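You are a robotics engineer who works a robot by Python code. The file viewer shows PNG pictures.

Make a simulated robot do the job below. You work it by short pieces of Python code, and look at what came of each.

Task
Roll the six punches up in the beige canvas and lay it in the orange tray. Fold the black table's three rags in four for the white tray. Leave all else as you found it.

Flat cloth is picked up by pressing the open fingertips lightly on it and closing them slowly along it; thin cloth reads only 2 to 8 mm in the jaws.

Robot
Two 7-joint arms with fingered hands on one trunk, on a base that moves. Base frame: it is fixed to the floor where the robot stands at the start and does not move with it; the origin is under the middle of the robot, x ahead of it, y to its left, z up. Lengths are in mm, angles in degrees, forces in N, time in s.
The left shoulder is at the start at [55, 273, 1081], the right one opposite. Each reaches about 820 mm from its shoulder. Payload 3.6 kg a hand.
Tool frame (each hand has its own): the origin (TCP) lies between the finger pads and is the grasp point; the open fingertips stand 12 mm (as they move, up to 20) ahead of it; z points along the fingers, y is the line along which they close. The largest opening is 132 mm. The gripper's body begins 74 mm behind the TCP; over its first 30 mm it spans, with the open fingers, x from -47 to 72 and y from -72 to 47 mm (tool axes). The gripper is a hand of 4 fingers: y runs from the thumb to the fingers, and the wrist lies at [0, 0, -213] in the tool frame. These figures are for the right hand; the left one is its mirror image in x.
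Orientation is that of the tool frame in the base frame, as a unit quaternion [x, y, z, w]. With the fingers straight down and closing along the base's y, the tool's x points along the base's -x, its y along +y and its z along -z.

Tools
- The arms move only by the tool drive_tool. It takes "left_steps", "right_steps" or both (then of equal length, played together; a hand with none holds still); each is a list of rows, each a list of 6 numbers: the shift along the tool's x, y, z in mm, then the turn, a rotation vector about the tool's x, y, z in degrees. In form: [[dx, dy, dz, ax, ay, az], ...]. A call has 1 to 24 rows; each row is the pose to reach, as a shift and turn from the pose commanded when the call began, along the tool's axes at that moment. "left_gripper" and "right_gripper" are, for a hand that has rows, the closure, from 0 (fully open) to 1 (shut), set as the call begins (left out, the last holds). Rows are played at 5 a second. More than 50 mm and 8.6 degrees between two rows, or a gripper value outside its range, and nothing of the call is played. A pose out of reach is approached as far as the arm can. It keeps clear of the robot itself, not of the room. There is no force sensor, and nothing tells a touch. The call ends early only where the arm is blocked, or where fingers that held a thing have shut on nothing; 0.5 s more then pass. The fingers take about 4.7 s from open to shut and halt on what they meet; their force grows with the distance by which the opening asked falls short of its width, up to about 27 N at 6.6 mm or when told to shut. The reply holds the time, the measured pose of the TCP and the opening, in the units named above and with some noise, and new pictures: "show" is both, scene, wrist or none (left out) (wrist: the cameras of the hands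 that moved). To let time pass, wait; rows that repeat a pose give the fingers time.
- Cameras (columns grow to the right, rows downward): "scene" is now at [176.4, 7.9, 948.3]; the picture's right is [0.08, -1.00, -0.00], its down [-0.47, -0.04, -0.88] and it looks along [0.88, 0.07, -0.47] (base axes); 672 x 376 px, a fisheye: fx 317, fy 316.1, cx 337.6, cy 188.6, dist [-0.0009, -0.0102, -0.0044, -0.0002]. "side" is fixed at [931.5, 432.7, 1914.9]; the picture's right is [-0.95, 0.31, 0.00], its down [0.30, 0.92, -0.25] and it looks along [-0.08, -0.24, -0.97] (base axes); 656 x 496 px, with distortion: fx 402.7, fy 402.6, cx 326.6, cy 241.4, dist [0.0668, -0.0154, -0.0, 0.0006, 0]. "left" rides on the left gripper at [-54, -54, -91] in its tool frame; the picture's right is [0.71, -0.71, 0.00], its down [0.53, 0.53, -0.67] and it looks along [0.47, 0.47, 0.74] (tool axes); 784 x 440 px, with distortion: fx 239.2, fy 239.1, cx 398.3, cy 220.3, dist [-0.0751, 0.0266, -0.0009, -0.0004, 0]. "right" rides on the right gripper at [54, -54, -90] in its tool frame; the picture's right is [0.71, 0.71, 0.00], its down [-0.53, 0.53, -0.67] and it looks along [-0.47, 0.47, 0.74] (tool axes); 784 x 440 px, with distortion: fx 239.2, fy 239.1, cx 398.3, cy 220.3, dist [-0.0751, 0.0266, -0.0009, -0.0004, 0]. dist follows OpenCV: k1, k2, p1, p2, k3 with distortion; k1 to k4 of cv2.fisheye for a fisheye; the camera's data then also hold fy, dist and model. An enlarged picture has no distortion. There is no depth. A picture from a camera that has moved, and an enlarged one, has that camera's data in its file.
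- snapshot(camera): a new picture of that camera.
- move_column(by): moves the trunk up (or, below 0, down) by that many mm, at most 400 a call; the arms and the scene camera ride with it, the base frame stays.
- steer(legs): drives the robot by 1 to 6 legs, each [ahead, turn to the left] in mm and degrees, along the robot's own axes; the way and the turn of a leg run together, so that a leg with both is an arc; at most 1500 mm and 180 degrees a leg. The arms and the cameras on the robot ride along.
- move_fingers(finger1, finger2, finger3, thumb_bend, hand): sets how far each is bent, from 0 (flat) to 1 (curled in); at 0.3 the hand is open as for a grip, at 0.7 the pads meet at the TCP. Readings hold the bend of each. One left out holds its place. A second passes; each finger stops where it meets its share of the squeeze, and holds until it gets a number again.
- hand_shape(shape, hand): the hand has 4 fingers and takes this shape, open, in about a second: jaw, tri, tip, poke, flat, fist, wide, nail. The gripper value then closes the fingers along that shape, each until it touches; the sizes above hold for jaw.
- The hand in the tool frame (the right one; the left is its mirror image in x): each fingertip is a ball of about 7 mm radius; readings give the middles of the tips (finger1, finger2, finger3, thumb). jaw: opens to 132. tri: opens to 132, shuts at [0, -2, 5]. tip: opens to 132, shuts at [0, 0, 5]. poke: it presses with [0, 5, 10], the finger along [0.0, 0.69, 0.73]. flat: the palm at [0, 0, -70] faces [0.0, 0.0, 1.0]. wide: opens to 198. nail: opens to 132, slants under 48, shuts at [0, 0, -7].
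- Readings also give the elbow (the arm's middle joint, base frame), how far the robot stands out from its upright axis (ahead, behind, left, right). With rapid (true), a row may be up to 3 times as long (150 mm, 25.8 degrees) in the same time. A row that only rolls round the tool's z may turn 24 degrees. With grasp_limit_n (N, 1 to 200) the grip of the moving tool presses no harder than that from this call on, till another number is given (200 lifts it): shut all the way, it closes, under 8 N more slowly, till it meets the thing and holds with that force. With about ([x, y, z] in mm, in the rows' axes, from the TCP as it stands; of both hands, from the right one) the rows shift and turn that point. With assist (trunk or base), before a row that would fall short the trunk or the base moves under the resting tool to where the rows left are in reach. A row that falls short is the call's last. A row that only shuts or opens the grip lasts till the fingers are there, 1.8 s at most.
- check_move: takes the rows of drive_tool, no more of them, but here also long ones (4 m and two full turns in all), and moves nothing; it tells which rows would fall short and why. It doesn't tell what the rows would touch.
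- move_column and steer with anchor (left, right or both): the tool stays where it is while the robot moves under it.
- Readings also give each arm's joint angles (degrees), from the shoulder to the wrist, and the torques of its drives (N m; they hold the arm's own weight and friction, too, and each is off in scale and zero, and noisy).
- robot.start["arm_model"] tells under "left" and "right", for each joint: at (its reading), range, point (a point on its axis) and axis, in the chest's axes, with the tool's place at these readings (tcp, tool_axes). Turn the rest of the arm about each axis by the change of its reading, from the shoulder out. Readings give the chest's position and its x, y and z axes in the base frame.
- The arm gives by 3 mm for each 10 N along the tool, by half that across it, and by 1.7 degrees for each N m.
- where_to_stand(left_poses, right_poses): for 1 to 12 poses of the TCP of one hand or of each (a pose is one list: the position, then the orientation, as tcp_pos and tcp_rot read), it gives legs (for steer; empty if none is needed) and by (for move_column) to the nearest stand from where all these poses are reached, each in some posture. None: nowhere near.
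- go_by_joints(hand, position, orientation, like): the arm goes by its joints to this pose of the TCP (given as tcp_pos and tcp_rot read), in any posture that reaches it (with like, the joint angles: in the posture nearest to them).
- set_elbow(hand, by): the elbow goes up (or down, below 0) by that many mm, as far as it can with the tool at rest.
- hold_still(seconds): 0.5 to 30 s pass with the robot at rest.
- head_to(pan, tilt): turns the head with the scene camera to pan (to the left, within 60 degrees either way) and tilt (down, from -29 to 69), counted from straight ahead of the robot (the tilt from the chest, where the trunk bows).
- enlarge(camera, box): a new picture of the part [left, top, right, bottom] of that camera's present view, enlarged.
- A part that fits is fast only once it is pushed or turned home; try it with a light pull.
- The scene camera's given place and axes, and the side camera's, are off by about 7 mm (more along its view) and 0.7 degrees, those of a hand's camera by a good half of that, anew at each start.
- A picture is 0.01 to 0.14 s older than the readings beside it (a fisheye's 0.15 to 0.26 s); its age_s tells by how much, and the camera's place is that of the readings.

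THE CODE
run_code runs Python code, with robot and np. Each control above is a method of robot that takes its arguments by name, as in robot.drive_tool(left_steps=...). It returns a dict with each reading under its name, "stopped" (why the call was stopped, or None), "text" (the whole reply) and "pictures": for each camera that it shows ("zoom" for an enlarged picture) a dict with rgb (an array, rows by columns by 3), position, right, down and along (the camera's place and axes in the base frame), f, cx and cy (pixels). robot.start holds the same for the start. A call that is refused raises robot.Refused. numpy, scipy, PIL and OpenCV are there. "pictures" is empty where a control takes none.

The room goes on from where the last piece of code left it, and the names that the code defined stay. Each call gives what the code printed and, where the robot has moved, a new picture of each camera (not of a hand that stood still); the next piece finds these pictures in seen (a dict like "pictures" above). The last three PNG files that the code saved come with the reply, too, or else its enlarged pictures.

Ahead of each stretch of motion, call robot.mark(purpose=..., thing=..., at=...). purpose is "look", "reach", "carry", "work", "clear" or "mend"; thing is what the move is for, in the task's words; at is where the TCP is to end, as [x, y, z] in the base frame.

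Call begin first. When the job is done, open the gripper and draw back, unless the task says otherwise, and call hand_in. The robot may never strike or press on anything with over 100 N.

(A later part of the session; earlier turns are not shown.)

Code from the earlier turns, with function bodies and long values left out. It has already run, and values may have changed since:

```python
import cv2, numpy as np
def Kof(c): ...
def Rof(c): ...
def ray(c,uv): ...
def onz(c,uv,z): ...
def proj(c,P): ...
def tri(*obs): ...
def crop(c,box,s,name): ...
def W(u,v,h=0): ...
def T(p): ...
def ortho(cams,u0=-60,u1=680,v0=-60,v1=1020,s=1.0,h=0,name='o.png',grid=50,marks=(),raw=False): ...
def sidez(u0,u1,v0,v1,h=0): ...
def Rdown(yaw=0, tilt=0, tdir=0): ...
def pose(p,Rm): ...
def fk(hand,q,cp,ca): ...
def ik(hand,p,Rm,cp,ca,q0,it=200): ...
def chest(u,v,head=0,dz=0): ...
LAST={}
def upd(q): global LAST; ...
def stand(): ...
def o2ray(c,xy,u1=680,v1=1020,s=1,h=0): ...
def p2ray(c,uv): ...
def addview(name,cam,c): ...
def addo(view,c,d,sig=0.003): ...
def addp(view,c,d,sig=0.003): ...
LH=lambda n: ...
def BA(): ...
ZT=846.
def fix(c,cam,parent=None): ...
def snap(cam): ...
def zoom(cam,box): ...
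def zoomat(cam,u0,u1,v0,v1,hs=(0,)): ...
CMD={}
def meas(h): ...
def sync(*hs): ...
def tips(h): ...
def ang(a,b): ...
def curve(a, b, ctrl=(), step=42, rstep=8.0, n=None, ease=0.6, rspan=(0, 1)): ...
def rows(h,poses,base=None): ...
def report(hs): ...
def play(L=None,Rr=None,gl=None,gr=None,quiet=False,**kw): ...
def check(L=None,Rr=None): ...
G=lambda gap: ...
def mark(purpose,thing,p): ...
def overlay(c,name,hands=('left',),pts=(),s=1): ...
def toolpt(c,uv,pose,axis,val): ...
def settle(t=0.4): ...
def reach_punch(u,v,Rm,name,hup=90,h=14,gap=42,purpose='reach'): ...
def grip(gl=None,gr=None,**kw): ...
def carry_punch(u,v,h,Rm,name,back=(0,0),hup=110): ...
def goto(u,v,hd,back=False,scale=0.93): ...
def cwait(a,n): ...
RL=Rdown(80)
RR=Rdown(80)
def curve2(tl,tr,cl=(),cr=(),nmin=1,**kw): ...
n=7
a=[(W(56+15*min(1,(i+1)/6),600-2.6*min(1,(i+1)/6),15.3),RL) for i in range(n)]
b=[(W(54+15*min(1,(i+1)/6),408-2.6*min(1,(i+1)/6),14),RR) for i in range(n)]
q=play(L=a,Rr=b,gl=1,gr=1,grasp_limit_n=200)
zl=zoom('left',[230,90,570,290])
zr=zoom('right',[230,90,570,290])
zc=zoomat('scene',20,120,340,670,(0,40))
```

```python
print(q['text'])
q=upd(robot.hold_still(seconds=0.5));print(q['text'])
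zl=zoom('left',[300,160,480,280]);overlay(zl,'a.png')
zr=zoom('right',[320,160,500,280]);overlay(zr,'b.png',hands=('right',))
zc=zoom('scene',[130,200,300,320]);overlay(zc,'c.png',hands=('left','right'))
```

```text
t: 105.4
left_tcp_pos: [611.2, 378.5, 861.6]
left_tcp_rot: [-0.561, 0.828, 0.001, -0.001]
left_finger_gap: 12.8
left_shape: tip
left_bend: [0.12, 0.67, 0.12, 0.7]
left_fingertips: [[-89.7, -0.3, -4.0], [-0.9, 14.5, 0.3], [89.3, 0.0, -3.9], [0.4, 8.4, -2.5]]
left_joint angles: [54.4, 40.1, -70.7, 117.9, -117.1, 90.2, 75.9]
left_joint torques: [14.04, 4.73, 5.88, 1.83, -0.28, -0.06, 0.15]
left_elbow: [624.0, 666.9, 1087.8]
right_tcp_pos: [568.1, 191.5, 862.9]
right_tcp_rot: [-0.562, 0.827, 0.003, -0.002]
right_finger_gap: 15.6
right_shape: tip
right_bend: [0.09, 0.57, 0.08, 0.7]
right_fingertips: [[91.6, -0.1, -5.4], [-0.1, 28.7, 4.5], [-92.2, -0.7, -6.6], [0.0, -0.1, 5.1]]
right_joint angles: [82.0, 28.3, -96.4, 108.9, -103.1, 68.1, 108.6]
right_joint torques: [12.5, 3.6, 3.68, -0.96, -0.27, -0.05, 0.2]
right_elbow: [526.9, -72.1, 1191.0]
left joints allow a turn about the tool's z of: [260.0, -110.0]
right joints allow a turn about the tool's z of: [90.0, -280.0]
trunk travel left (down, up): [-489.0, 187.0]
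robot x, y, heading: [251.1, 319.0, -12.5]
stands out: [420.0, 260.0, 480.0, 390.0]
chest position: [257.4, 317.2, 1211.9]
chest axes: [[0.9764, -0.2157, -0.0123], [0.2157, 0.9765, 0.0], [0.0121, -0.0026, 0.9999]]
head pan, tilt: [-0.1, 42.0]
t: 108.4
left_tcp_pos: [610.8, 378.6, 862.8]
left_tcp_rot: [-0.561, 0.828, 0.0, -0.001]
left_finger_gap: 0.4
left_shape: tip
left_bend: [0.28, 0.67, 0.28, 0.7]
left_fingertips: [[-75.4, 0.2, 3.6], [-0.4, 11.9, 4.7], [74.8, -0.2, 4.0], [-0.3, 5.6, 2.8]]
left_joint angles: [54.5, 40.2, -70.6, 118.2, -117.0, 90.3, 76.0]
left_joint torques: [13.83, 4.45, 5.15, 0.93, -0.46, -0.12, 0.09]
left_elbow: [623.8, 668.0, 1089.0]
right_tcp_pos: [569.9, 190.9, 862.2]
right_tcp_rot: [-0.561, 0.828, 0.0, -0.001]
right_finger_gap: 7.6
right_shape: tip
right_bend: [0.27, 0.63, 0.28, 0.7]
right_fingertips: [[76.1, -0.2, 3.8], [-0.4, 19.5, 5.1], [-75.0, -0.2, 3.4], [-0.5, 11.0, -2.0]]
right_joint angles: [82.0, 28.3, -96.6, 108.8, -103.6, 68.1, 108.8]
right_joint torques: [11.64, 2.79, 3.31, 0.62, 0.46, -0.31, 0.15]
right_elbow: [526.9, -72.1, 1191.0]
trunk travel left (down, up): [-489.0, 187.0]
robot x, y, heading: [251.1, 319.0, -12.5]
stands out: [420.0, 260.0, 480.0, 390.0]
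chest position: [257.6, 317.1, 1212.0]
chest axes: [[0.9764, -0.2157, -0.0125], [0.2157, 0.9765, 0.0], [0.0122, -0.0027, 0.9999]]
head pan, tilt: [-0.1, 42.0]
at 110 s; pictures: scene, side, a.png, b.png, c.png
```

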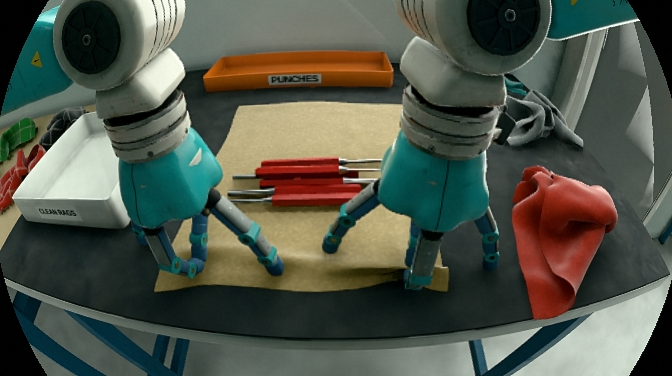

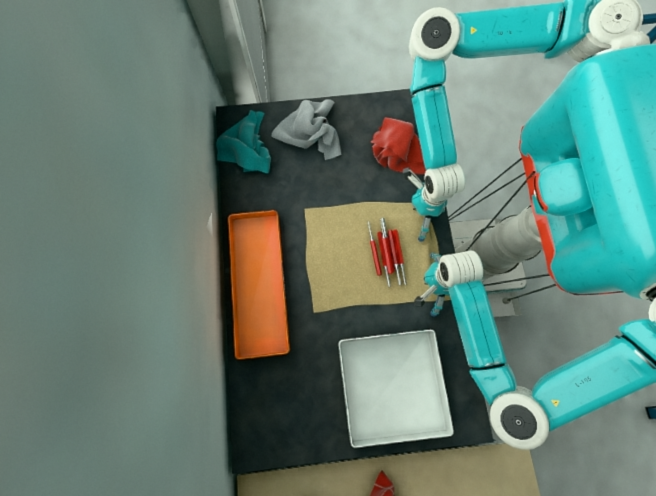

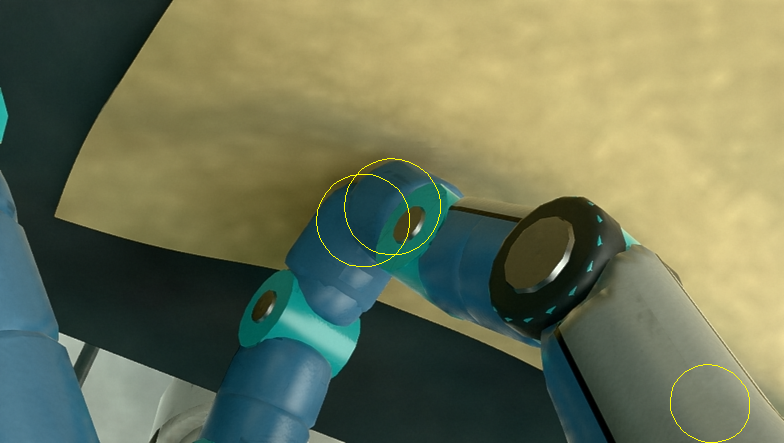

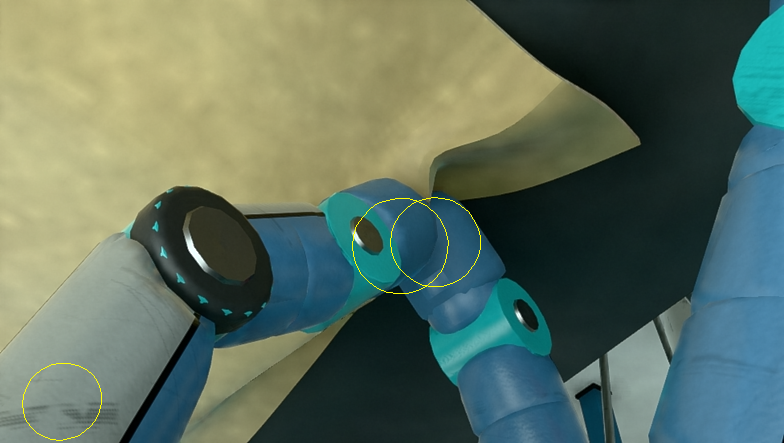

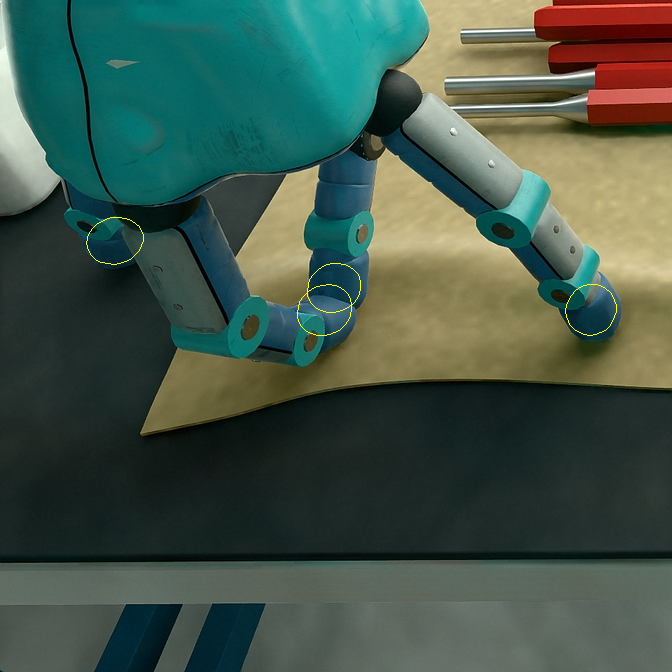

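```python
for h in (5,8): print(h,T(onz(zl,(270,267),ZT+h)),T(onz(zl,(55,217),ZT+h)),T(onz(zl,(400,302),ZT+h)),T(onz(zc,(330,388),ZT+h-3)),T(onz(zc,(142,434),ZT+h-3)))
mark('mend','near edge of the beige canvas',W(57,600,16))
q=play(L=[(W(70,598,22),RL),(W(68,598,28),RL),(W(64,599,30),RL),(W(60,600,30),RL),(W(58,600,29),RL),(W(57,600,27),RL),(W(57,600,26),RL)],gl=G(36))
print(LAST['left_fingertips'],T(tips('left')))
zl=zoom('left',[230,90,570,290]);overlay(zl,'a.png')
zc=zoom('scene',[130,200,470,320]);overlay(zc,'c.png',hands=('left','right'))
```

```text
5 [ 34.6 604.3   5. ] [ 24.7 638.1   5. ] [ 40.  581.4   5. ] [ 39.6 595.4   2. ] [ 26.6 640.9   2. ]
8 [ 37.5 605.4   8. ] [ 27.9 638.2   8. ] [ 42.8 583.1   8. ] [ 37.9 593.9   5. ] [ 25.  638.8   5. ]
left tcp [ 56.7 600.4  25.7] err [-0.3  0.4 -0.3] rot err 0.2 gap 36.8 tip h [35.6 20.5 33.7 21.1] q [  54.   41.  -70.  122. -117.   92.   78.]
[[-96.0, -0.2, -10.0], [0.0, 24.3, 5.3], [95.0, -0.7, -8.0], [0.0, -25.5, 4.5]] [[ 73.4 694.9  35.6]
 [ 32.8 604.6  20.5]
 [ 41.2 506.7  33.7]
 [ 81.8 596.   21.1]]
at 111 s; pictures: scene, left, side, a.png, c.png
```

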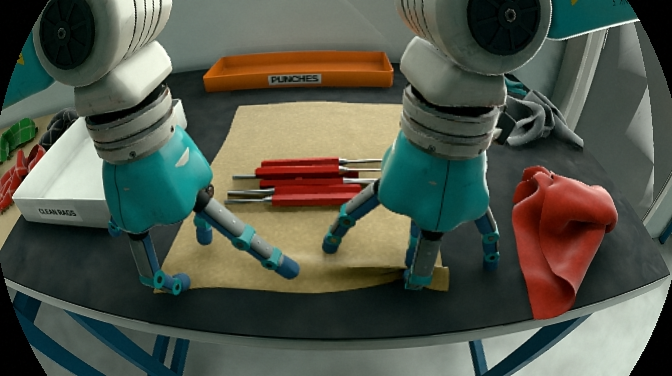

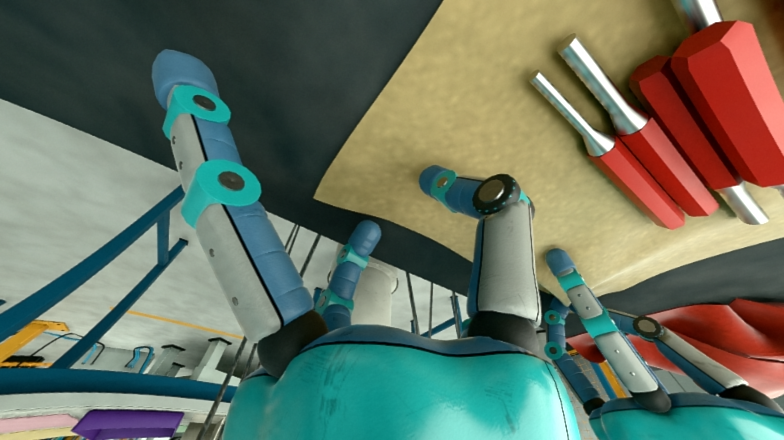

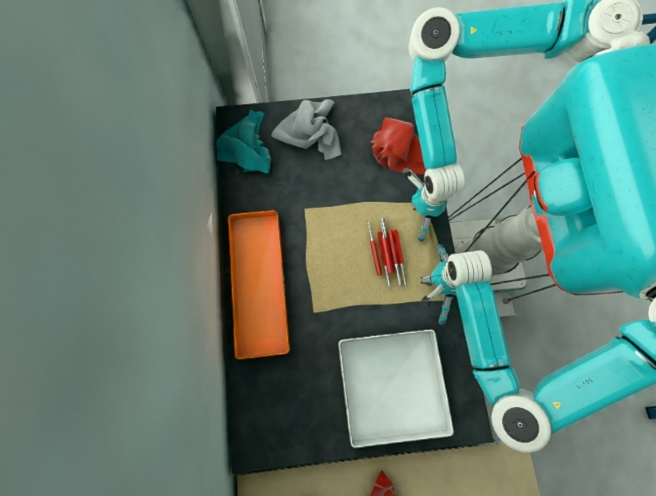

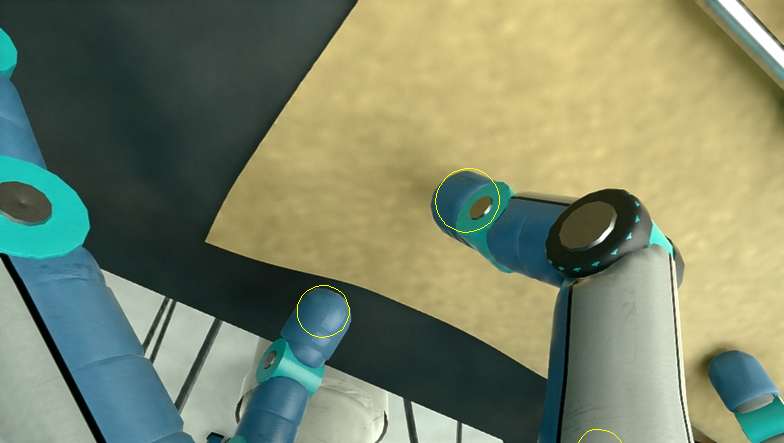

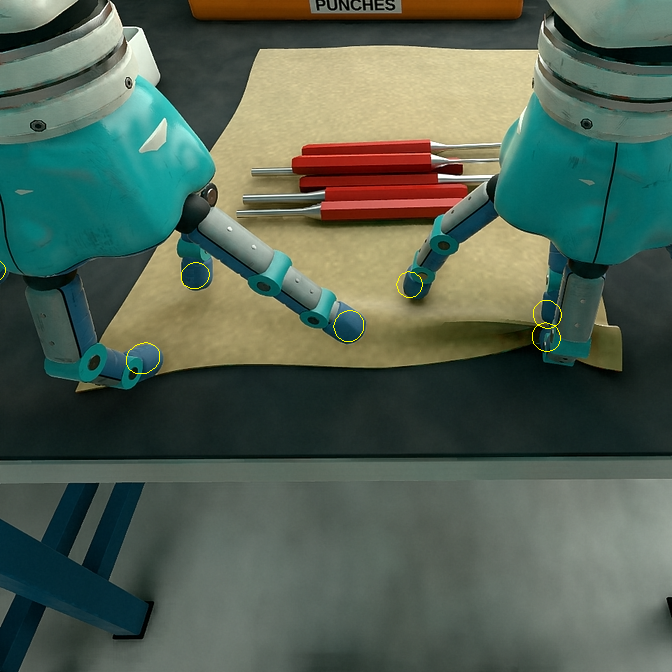

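```python
q=play(L=[(W(57,600,h),RL) for h in (19,14,14)])
a=[(W(57+11*min(1,(i+1)/6),600-2*min(1,(i+1)/6),13.5),RL) for i in range(7)]
q=play(L=a,gl=1)
print(LAST['left_fingertips'],LAST['left_joint torques'])
zl=zoom('left',[230,90,570,290]);overlay(zl,'a.png',hands=())
zc=zoom('scene',[130,200,470,320]);overlay(zc,'c.png',hands=())
```

```text
left tcp [ 56.4 600.5  17.1] err [-0.6  0.5  3.1] rot err 0.2 gap 38.4 tip h [27.  12.5 25.1 12.7] q [  54.   41.  -71.  121. -118.   91.   78.]
STOPPED: stopped in row 5 (left hand): the held thing left the tool; the commanded pose is now the measured one
left tcp [ 66.3 598.7  17.5] err [-1.7  0.7  4. ] rot err 0.2 gap 0.0 tip h [26.  13.9 26.5 12.9] q [  54.   40.  -71.  119. -117.   91.   77.]
t: 113.6
left_tcp_pos: [607.3, 380.2, 863.5]
left_tcp_rot: [-0.561, 0.828, -0.001, 0.0]
left_finger_gap: 0.0
left_shape: tip
left_bend: [0.05, 0.7, 0.05, 0.7]
left_fingertips: [[-96.6, -0.2, -8.6], [0.1, 6.6, 3.6], [95.9, 0.4, -8.9], [0.3, -1.6, 4.6]]
left_joint angles: [54.2, 40.4, -70.6, 119.3, -117.4, 90.6, 76.7]
left_joint torques: [12.69, 3.13, 4.78, 1.83, 0.2, 0.02, 0.18]
left_elbow: [622.9, 669.1, 1088.0]
right_tcp_pos: [569.7, 191.0, 862.2]
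right_tcp_rot: [-0.561, 0.828, 0.0, -0.001]
right_finger_gap: 7.2
right_shape: tip
right_bend: [0.27, 0.63, 0.28, 0.7]
right_fingertips: [[76.1, -0
Traceback (most recent call last):
  File "code41", line 4, in <module>
    q=play(L=a,gl=1)
  File "code12", line 59, in play
    report(tr);print(q['text'][:600]);sync(*tr);raise RuntimeError('stopped: '+str(q['stopped']))
                                                ^^^^^^^^^^^^^^^^^^^^^^^^^^^^^^^^^^^^^^^^^^^^^^^^^
RuntimeError: stopped: stopped in row 5 (left hand): the held thing left the tool; the commanded pose is now the measured one
at 114 s; pictures: scene, left, side
```

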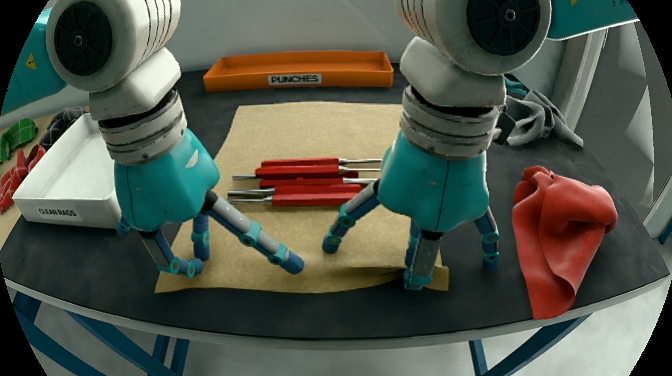

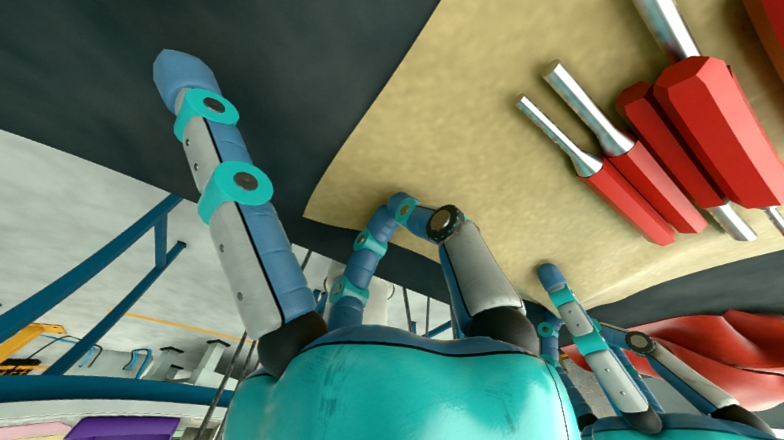

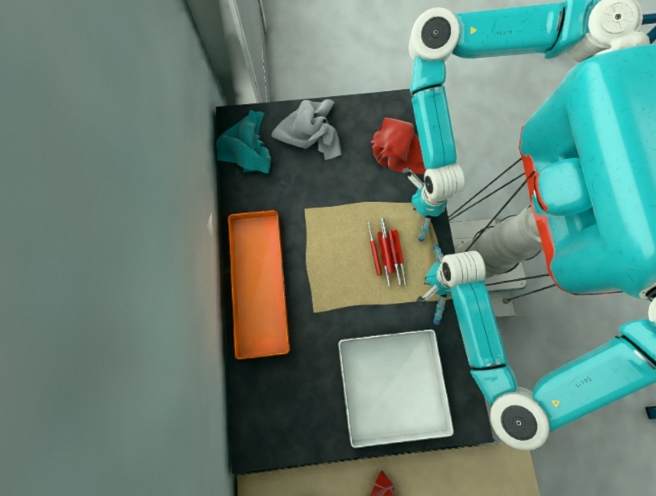

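```python
mark('work','near edge of the beige canvas',W(88,406,70))
p0=CMD['right']
b=[(W(69,405.4,20),RR),(W(69,405.4,28),RR),(W(70,405.4,37),RR),(W(73,405.4,46),RR),(W(77,405.4,54),RR),(W(82,405.4,60),RR),(W(87,405.4,64),RR),(W(89,405.4,65),RR)]
a=[(W(66,600,26),RL),(W(64,603,40),RL),(W(60,606,55),RL),(W(55,608,66),RL),(W(50,610,72),RL),(W(48,610,74),RL)]
q=play(L=a,Rr=b,gl=G(50))
print(LAST['right_fingertips'])
zr=zoom('right',[230,90,570,290]);overlay(zr,'b.png',hands=())
zc=zoom('scene',[130,140,490,320]);overlay(zc,'c.png',hands=())
```

```text
left tcp [ 47.5 610.4  73. ] err [-0.5  0.4 -1. ] rot err 0.2 gap 49.6 tip h [83.1 68.2 83.1 68.2] q [  57.   44.  -66.  128. -110.   96.   82.]
right tcp [ 88.7 406.   66.6] err [-0.3  0.6  1.6] rot err 0.2 gap 7.2 tip h [62.9 61.3 63.1 68.5] q [ 86.  31. -92. 109. -96.  72. 105.]
[[76.1, -0.2, 3.8], [0.1, 19.7, 5.3], [-75.0, -0.2, 3.4], [0.1, 11.3, -1.9]]
at 116 s; pictures: scene, right, left, side, b.png, c.png
```

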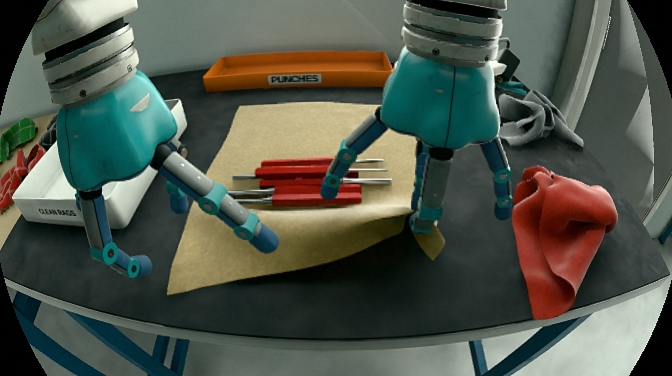

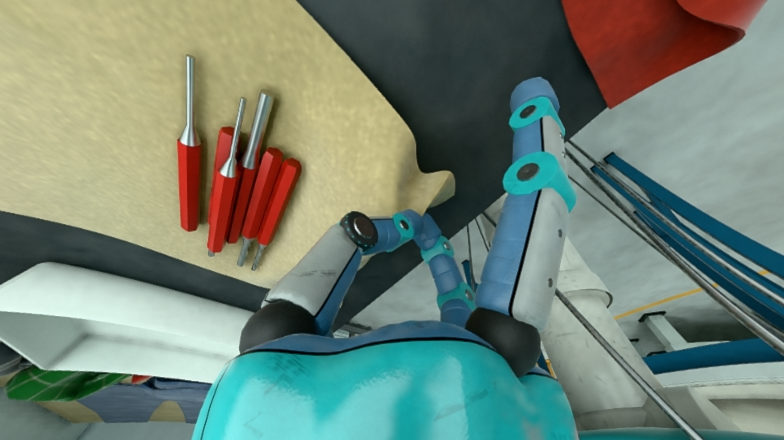

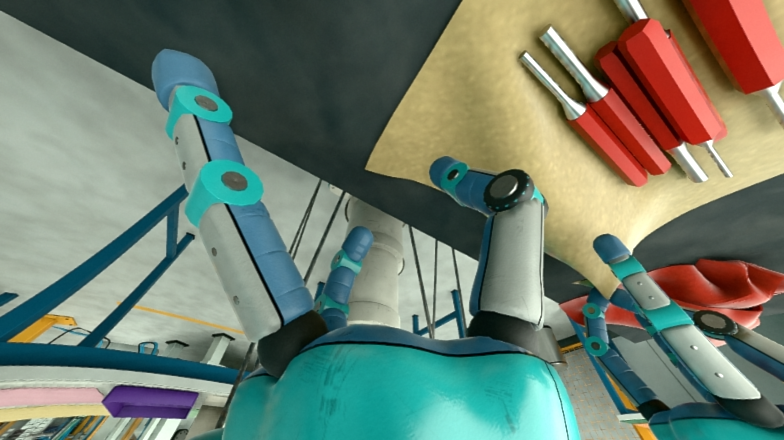

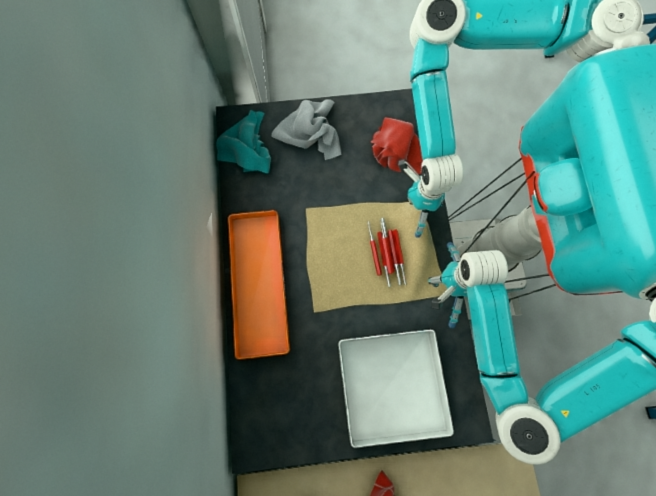

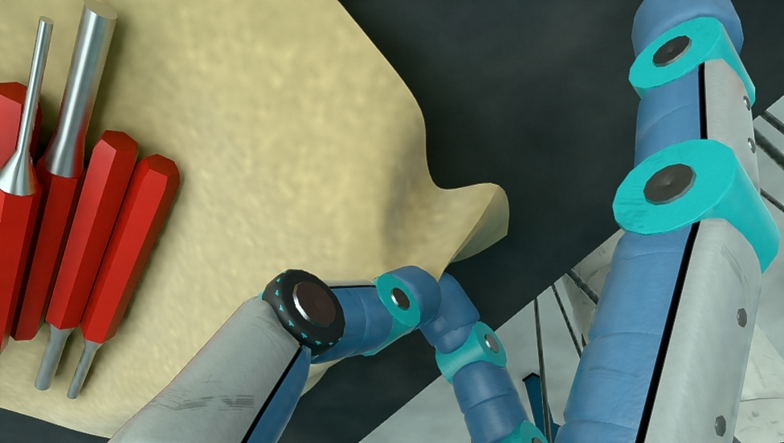

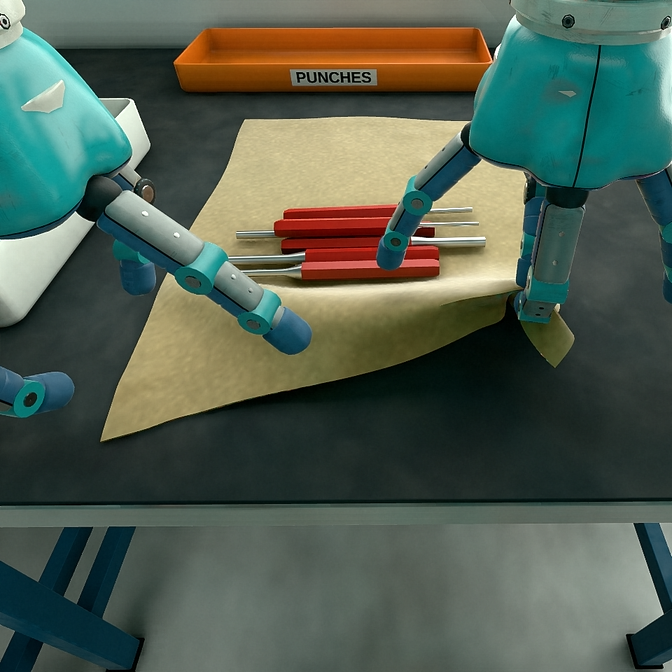

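```python
cl=snap('left')
_=ortho(cl,-20,220,440,700,s=3.5,h=5,name='a.png',grid=20)
zl=zoom('left',[340,20,700,320]);overlay(zl,'b.png',hands=())
zc=zoom('scene',[150,170,330,310]);overlay(zc,'c.png',hands=())
print(T(tri((cl,(365,170)),(snap('scene'),(167,294)))[0]))
```

```text
[ 23.4 623.    7.9]
at 116 s; pictures: a.png, b.png, c.png
```

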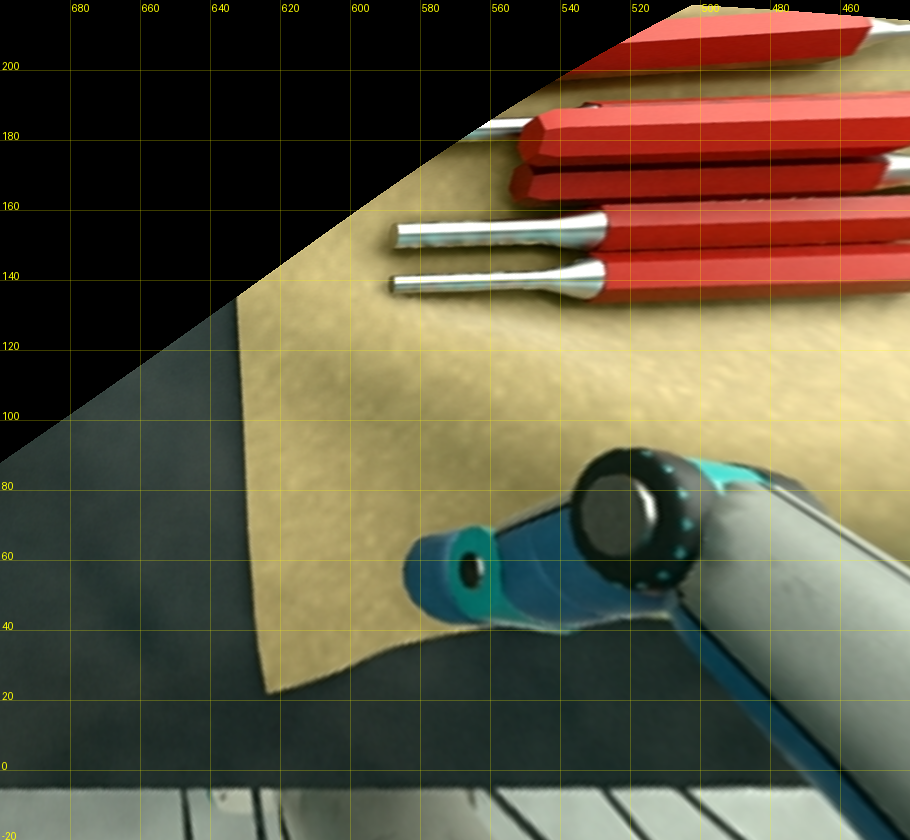

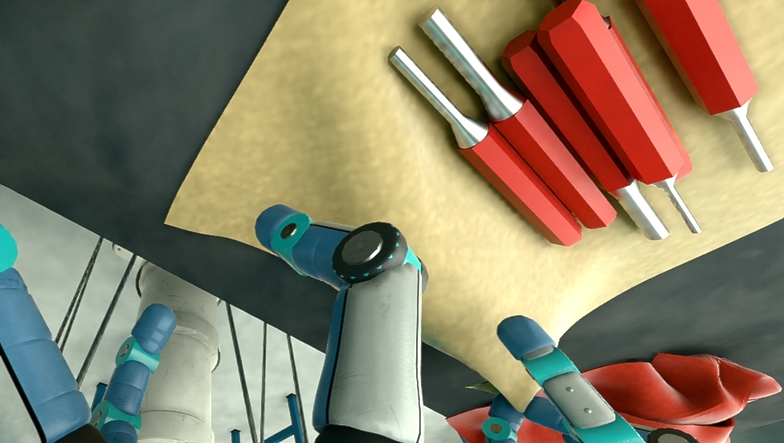

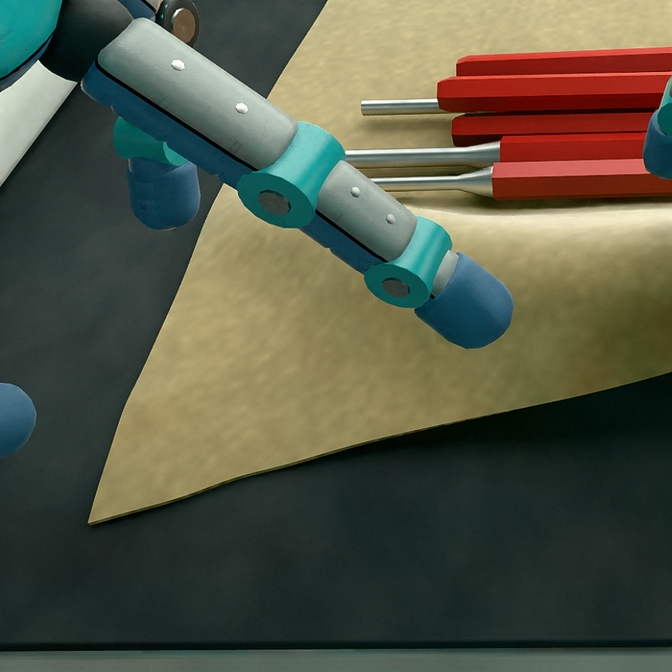

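```python
def curvetri(c1,pts1,c2,pts2):
    # match each point of pts1 to the polyline pts2 by smallest ray distance
    P2=np.array(pts2,float);t=np.linspace(0,len(P2)-1,400);Q=np.c_[np.interp(t,np.arange(len(P2)),P2[:,0]),np.interp(t,np.arange(len(P2)),P2[:,1])]
    d2=ray(c2,Q);out=[]
    for p in pts1:
        d1=ray(c1,p)[0];n=np.cross(d1,d2);n/=np.linalg.norm(n,axis=1,keepdims=True)
        e=np.abs(n@(c2['position']-c1['position']));k=e.argmin();P,er=tri((c1,p),(c2,Q[k]));out.append(T(P));print(p,T(P),er)
    return out
_=curvetri(zc,[(89,523),(160,503),(240,478),(330,457),(420,432),(540,403),(660,376)],zl,[(165,223),(200,230),(236,238),(268,252),(340,292),(424,338),(470,367),(500,391),(525,410)])
```

```text
(89, 523) [ 23.2 622.9   6.3] [0.0, 0.0]
(160, 503) [ 29.  607.5   5.5] [0.1, 0.1]
(240, 478) [ 35.8 589.4   5.3] [0.0, 0.0]
(330, 457) [ 40.9 566.7   6.8] [0.0, 0.0]
(420, 432) [ 44.9 542.4  12.3] [0.1, 0.1]
(540, 403) [ 49.7 510.4  18.4] [0.1, 0.1]
(660, 376) [ 54.2 478.6  23.4] [0.2, 0.2]
at 116 s; pictures: none, as the robot has not moved
```

```python
RL=Rdown(84)
mark('reach','left corner of the beige canvas',W(66,598,16))
pa=curve(CMD['left'],(W(66,598,26),RL),ctrl=[W(66,598,60)],step=25)+[(W(66,598,20),RL),(W(66,598,16),RL),(W(66,598,16),RL)]
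q=play(L=pa,gl=G(46))
print(LAST['left_fingertips'],LAST['left_joint torques'])
q=grip(gl=G(16))
print(LAST['left_fingertips'],LAST['left_joint torques'])
zl=zoom('left',[230,90,570,290]);overlay(zl,'a.png',hands=())
zc=zoom('scene',[130,190,290,320]);overlay(zc,'c.png',hands=())
```

```text
left tcp [ 65.3 598.4  17.6] err [-0.7  0.4  1.6] rot err 0.2 gap 46.8 tip h [23.9 13.3 22.5 12.5] q [  54.   40.  -70.  119. -118.   91.   80.]
[[-91.9, 0.8, -6.3], [0.3, 28.9, 4.4], [92.6, 0.4, -4.9], [0.1, -29.7, 5.0]] [11.92, 3.41, 4.5, 1.24, -0.27, -0.32, 0.05]
STOPPED: stopped in row 1 (left hand): the held thing left the tool; the commanded pose is now the measured one
left tcp [ 65.1 598.3  15.1] err [-0.9  0.3 -0.9] rot err 0.2 gap 11.2 tip h [21.4 14.6 21.6 12.9] q [  53.   40.  -70.  119. -118.   91.   80.]
t: 118.4
left_tcp_pos: [606.1, 380.0, 861.1]
left_tcp_rot: [-0.588, 0.809, 0.001, -0.001]
left_finger_gap: 11.2
left_shape: tip
left_bend: [0.09, 0.71, 0.09, 0.69]
left_fingertips: [[-93.3, 0.0, -6.3], [0.0, 7.1, 0.5], [93.1, 0.0, -6.5], [0.2, -11.4, 2.2]]
left_joint angles: [53.4, 40.0, -70.2, 119.1, -117.9, 91.1, 80.3]
left_joint torques: [13.9, 5.2, 5.81, 1.77, -0.18, 0.06, 0.2]
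left_elbow: [621.1, 669.1, 1084.1]
right_tcp_pos: [589.6, 186.9, 913.0]
right_tcp_rot: [-0.561, 0.828, 0.0, -0.001]
right_finger_gap: 7.2
right_shape: tip
right_bend: [0.27, 0.62, 0.28, 0.7]
right_fingertips: [[76.1
Traceback (most recent call last):
  File "code45", line 7, in <module>
    q=grip(gl=G(16))
  File "code22", line 9, in grip
    return play(L=[CMD['left']] if gl is not None else None,Rr=[CMD['right']] if gr is not None else None,gl=gl,gr=gr,**kw)
  File "code12", line 59, in play
    report(tr);print(q['text'][:600]);sync(*tr);raise RuntimeError('stopped: '+str(q['stopped']))
                                                ^^^^^^^^^^^^^^^^^^^^^^^^^^^^^^^^^^^^^^^^^^^^^^^^^
RuntimeError: stopped: stopped in row 1 (left hand): the held thing left the tool; the commanded pose is now the measured one
at 119 s; pictures: scene, left, side
```

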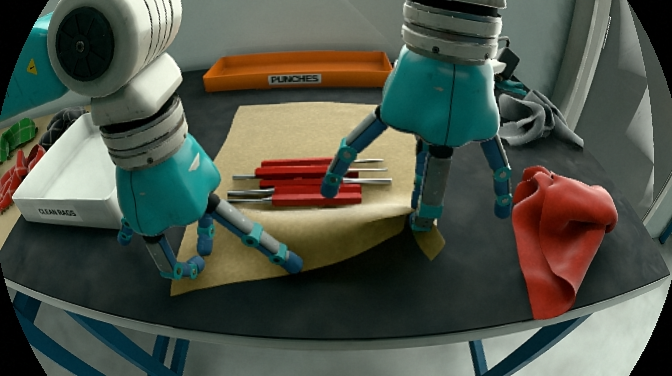

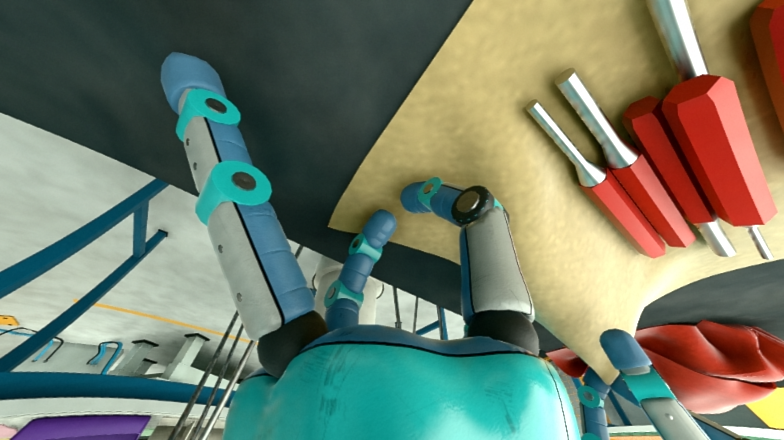

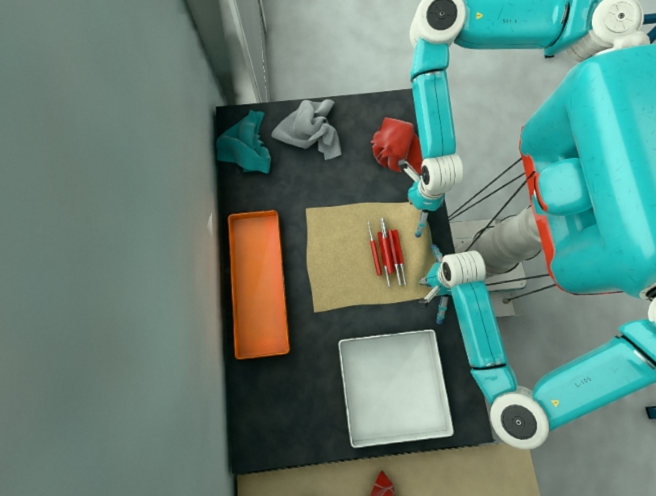

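```python
cl=snap('left')
_=ortho(cl,-20,220,440,700,s=3.5,h=5,name='a.png',grid=20)
zl=zoom('left',[310,150,490,280]);overlay(zl,'b.png',hands=('left',))
zc=zoom('scene',[150,220,250,310]);overlay(zc,'c.png',hands=('left',))
```

```text
at 119 s; pictures: a.png, b.png, c.png
```

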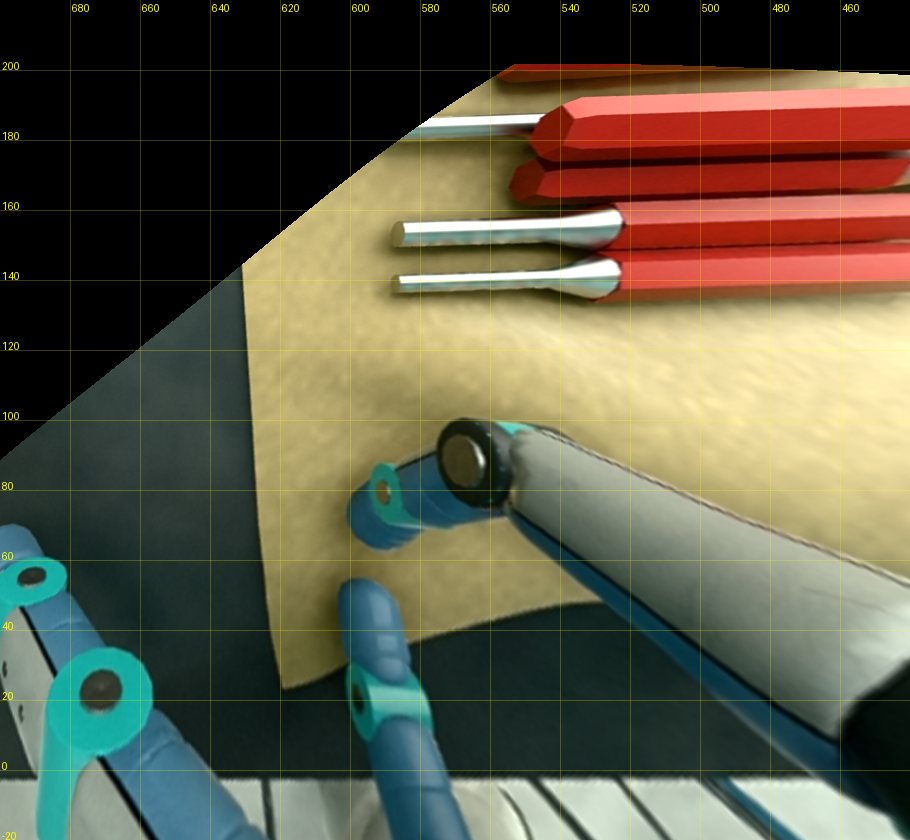

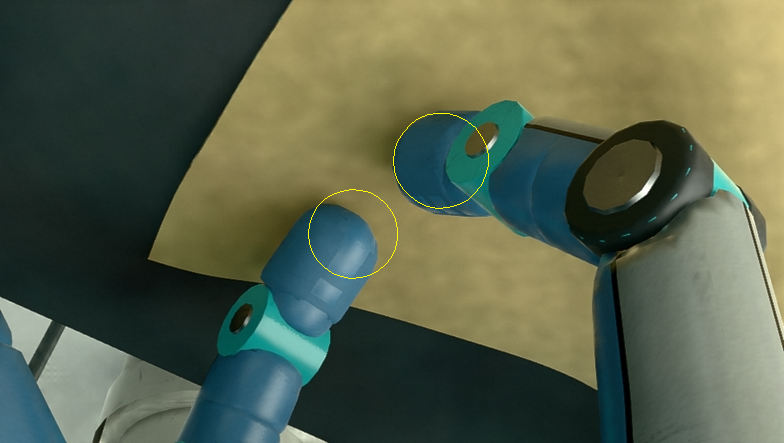

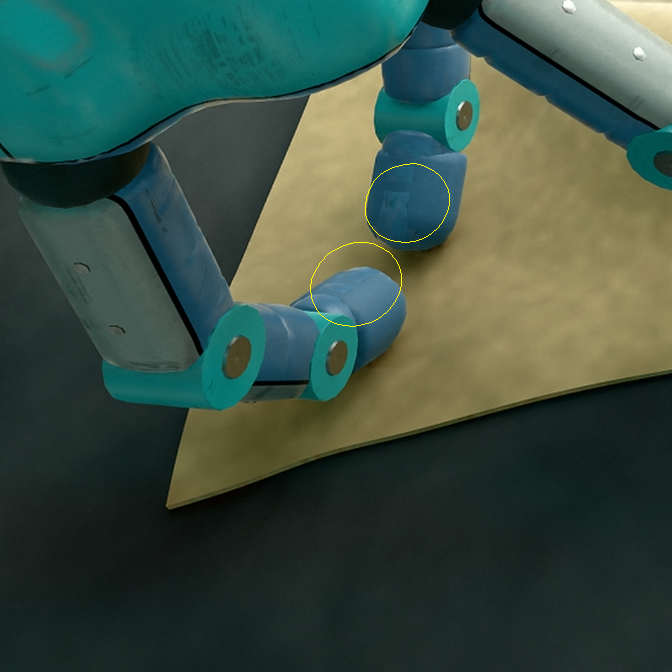

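```python
mark('work','near edge of the beige canvas',W(165,410,76))
b=curve(CMD['right'],(W(165,410,76),RR),ctrl=[W(125,408,84)],n=9)
a=[(W(65,598,24),RL),(W(64,602,40),RL),(W(60,610,60),RL),(W(55,622,78),RL),(W(50,632,88),RL),(W(48,636,92),RL)]
q=play(L=a,Rr=b,gl=G(50))
print(LAST['right_fingertips'])
zl=zoom('left',[340,20,700,320]);overlay(zl,'b.png',hands=())
zc=zoom('scene',[160,130,440,310]);overlay(zc,'c.png',hands=())
```

```text
left tcp [ 47.1 635.6  91.8] err [-0.9 -0.4 -0.2] rot err 0.2 gap 50.0 tip h [101.6  87.7 101.6  86.6] q [  57.   50.  -62.  132. -107.   97.   83.]
right tcp [164.2 410.7  78.1] err [-0.8  0.7  2.1] rot err 0.2 gap 7.2 tip h [74.4 72.8 74.6 80. ] q [ 87.  29. -89.  92. -91.  73.  89.]
[[76.1, -0.2, 3.8], [0.1, 19.7, 5.3], [-75.0, -0.2, 3.4], [0.1, 11.3, -1.9]]
at 121 s; pictures: scene, right, left, side, b.png, c.png
```

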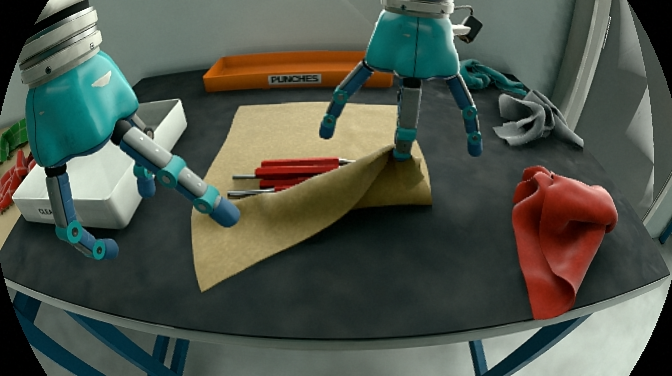

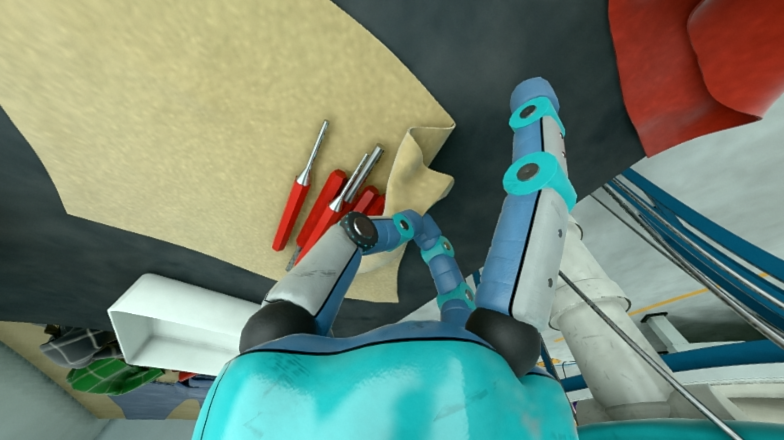

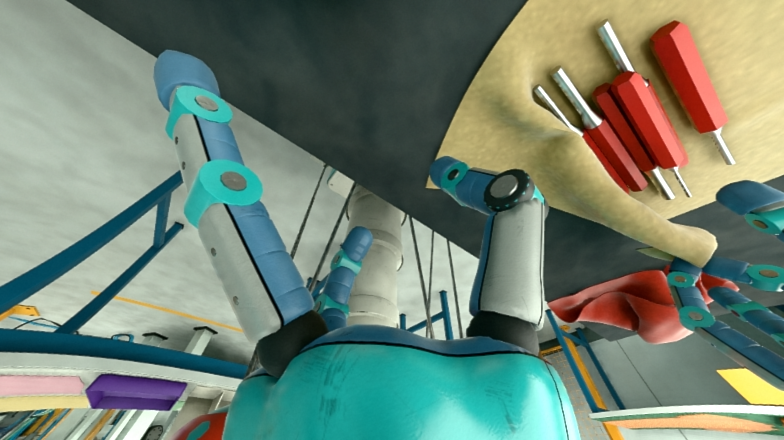

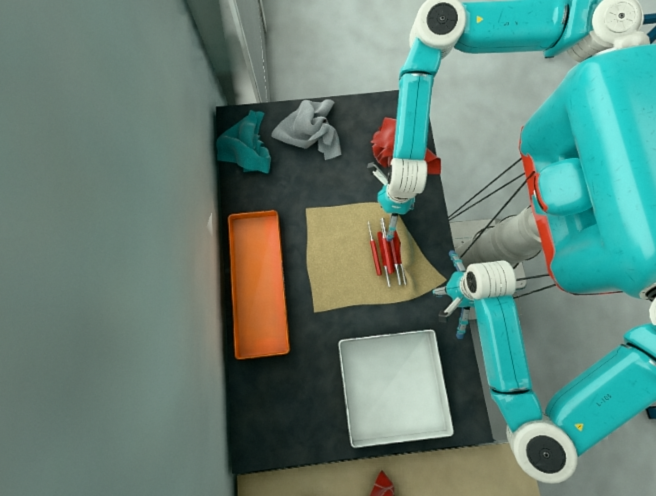

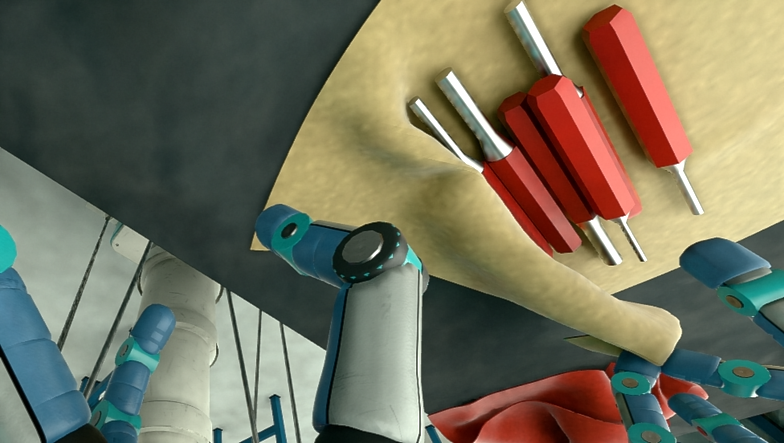

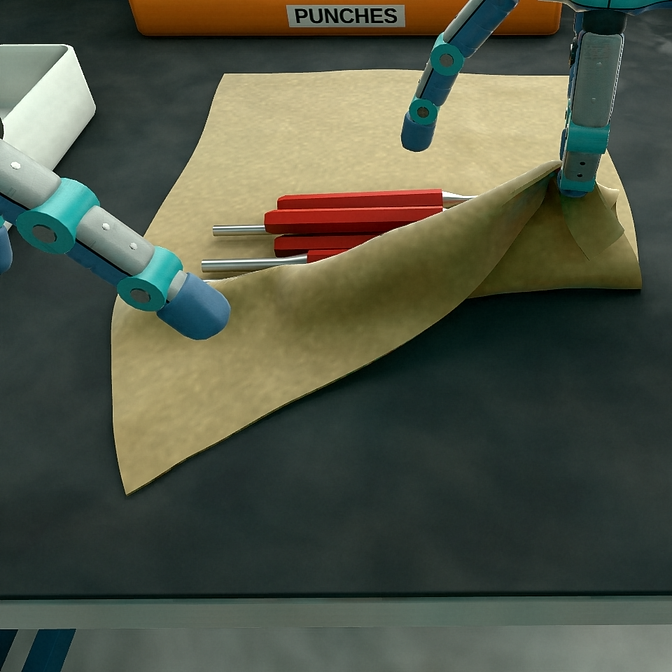

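```python
_=curvetri(zc,[(126,494),(180,461),(240,428),(300,398),(360,368),(420,333),(465,300),(505,250),(535,210)],zl,[(250,250),(330,257),(425,275),(470,287),(505,298),(560,323),(620,345)])
zs_=zoomat('side',-20,260,330,700)
_=ortho(zs_,-20,260,330,700,s=2.6,h=10,name='a.png',grid=20)
```

```text
(126, 494) [ 30.  588.9   6.5] [0.2, 0.2]
(180, 461) [ 42.9 571.4   8.5] [0.1, 0.1]
(240, 428) [ 57.  550.8   9.4] [0.1, 0.1]
(300, 398) [ 70.3 527.9  11.4] [0.0, 0.0]
(360, 368) [ 84.  503.7  13.7] [0.2, 0.2]
(420, 333) [ 99.1 477.6  19.4] [0.0, 0.0]
(465, 300) [111.5 457.2  27.8] [0.1, 0.1]
(505, 250) [123.7 439.4  47.1] [0.1, 0.1]
(535, 210) [134.2 426.2  61.3] [0.0, 0.0]
at 121 s; pictures: a.png
```

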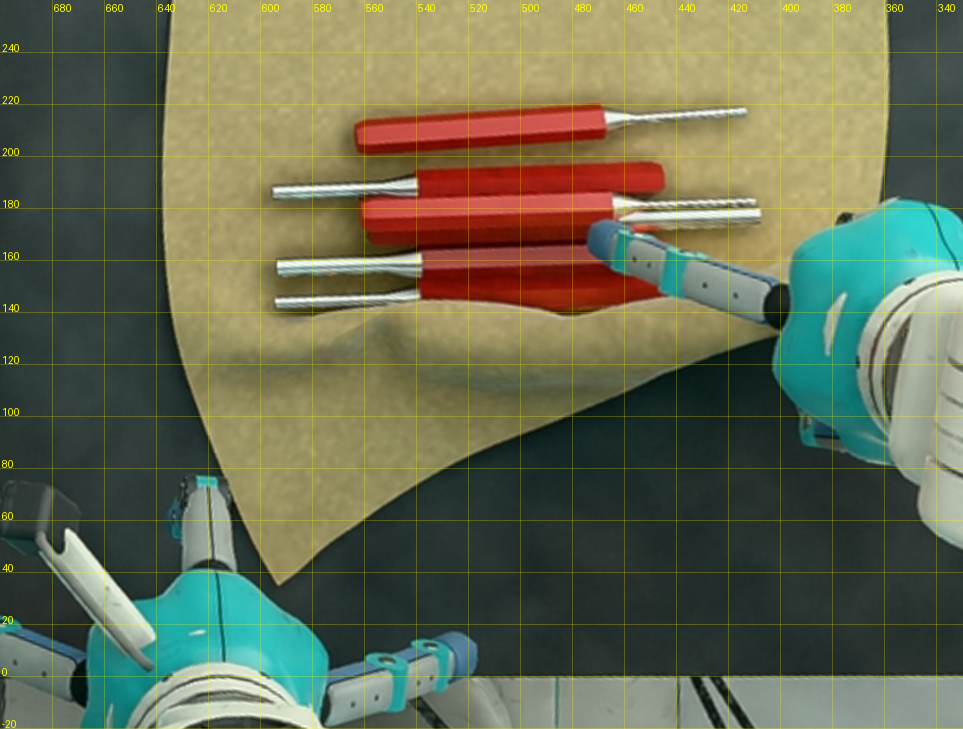

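```python
RL=Rdown(33)
mark('reach','left corner of the beige canvas',W(66,554,17))
pa=curve(CMD['left'],(W(66,554,30),RL),ctrl=[W(66,560,80)],step=25,rspan=(0,0.8))+[(W(66,554,h),RL) for h in (23,19,17,17)]
check(L=pa)
q=play(L=pa,gl=G(58))
print(LAST['left_fingertips'],LAST['left_joint torques'])
zl=zoom('left',[230,90,570,290]);overlay(zl,'a.png',hands=('left',))
zc=zoom('scene',[160,190,320,310]);overlay(zc,'c.png',hands=())
```

```text
every row is in reach
left fingertips at the last pose, as now bent (base frame): [[687.0, 371.0, 872.0], [586.0, 366.0, 858.0], [508.0, 302.0, 872.0], [609.0, 306.0, 858.0]]
left tcp [ 66.  553.6  17.9] err [-0.  -0.4  0.9] rot err 0.3 gap 58.4 tip h [27.9 13.9 27.5 12.6] q [  61.   33.  -76.  114. -115.   88.   35.]
[[-96.5, 0.4, -9.8], [0.2, 35.5, 4.1], [96.5, 0.3, -9.8], [-0.1, -36.2, 5.2]] [14.51, 2.33, 5.65, 1.61, 0.06, -0.1, 0.14]
at 124 s; pictures: scene, left, side, a.png, c.png
```

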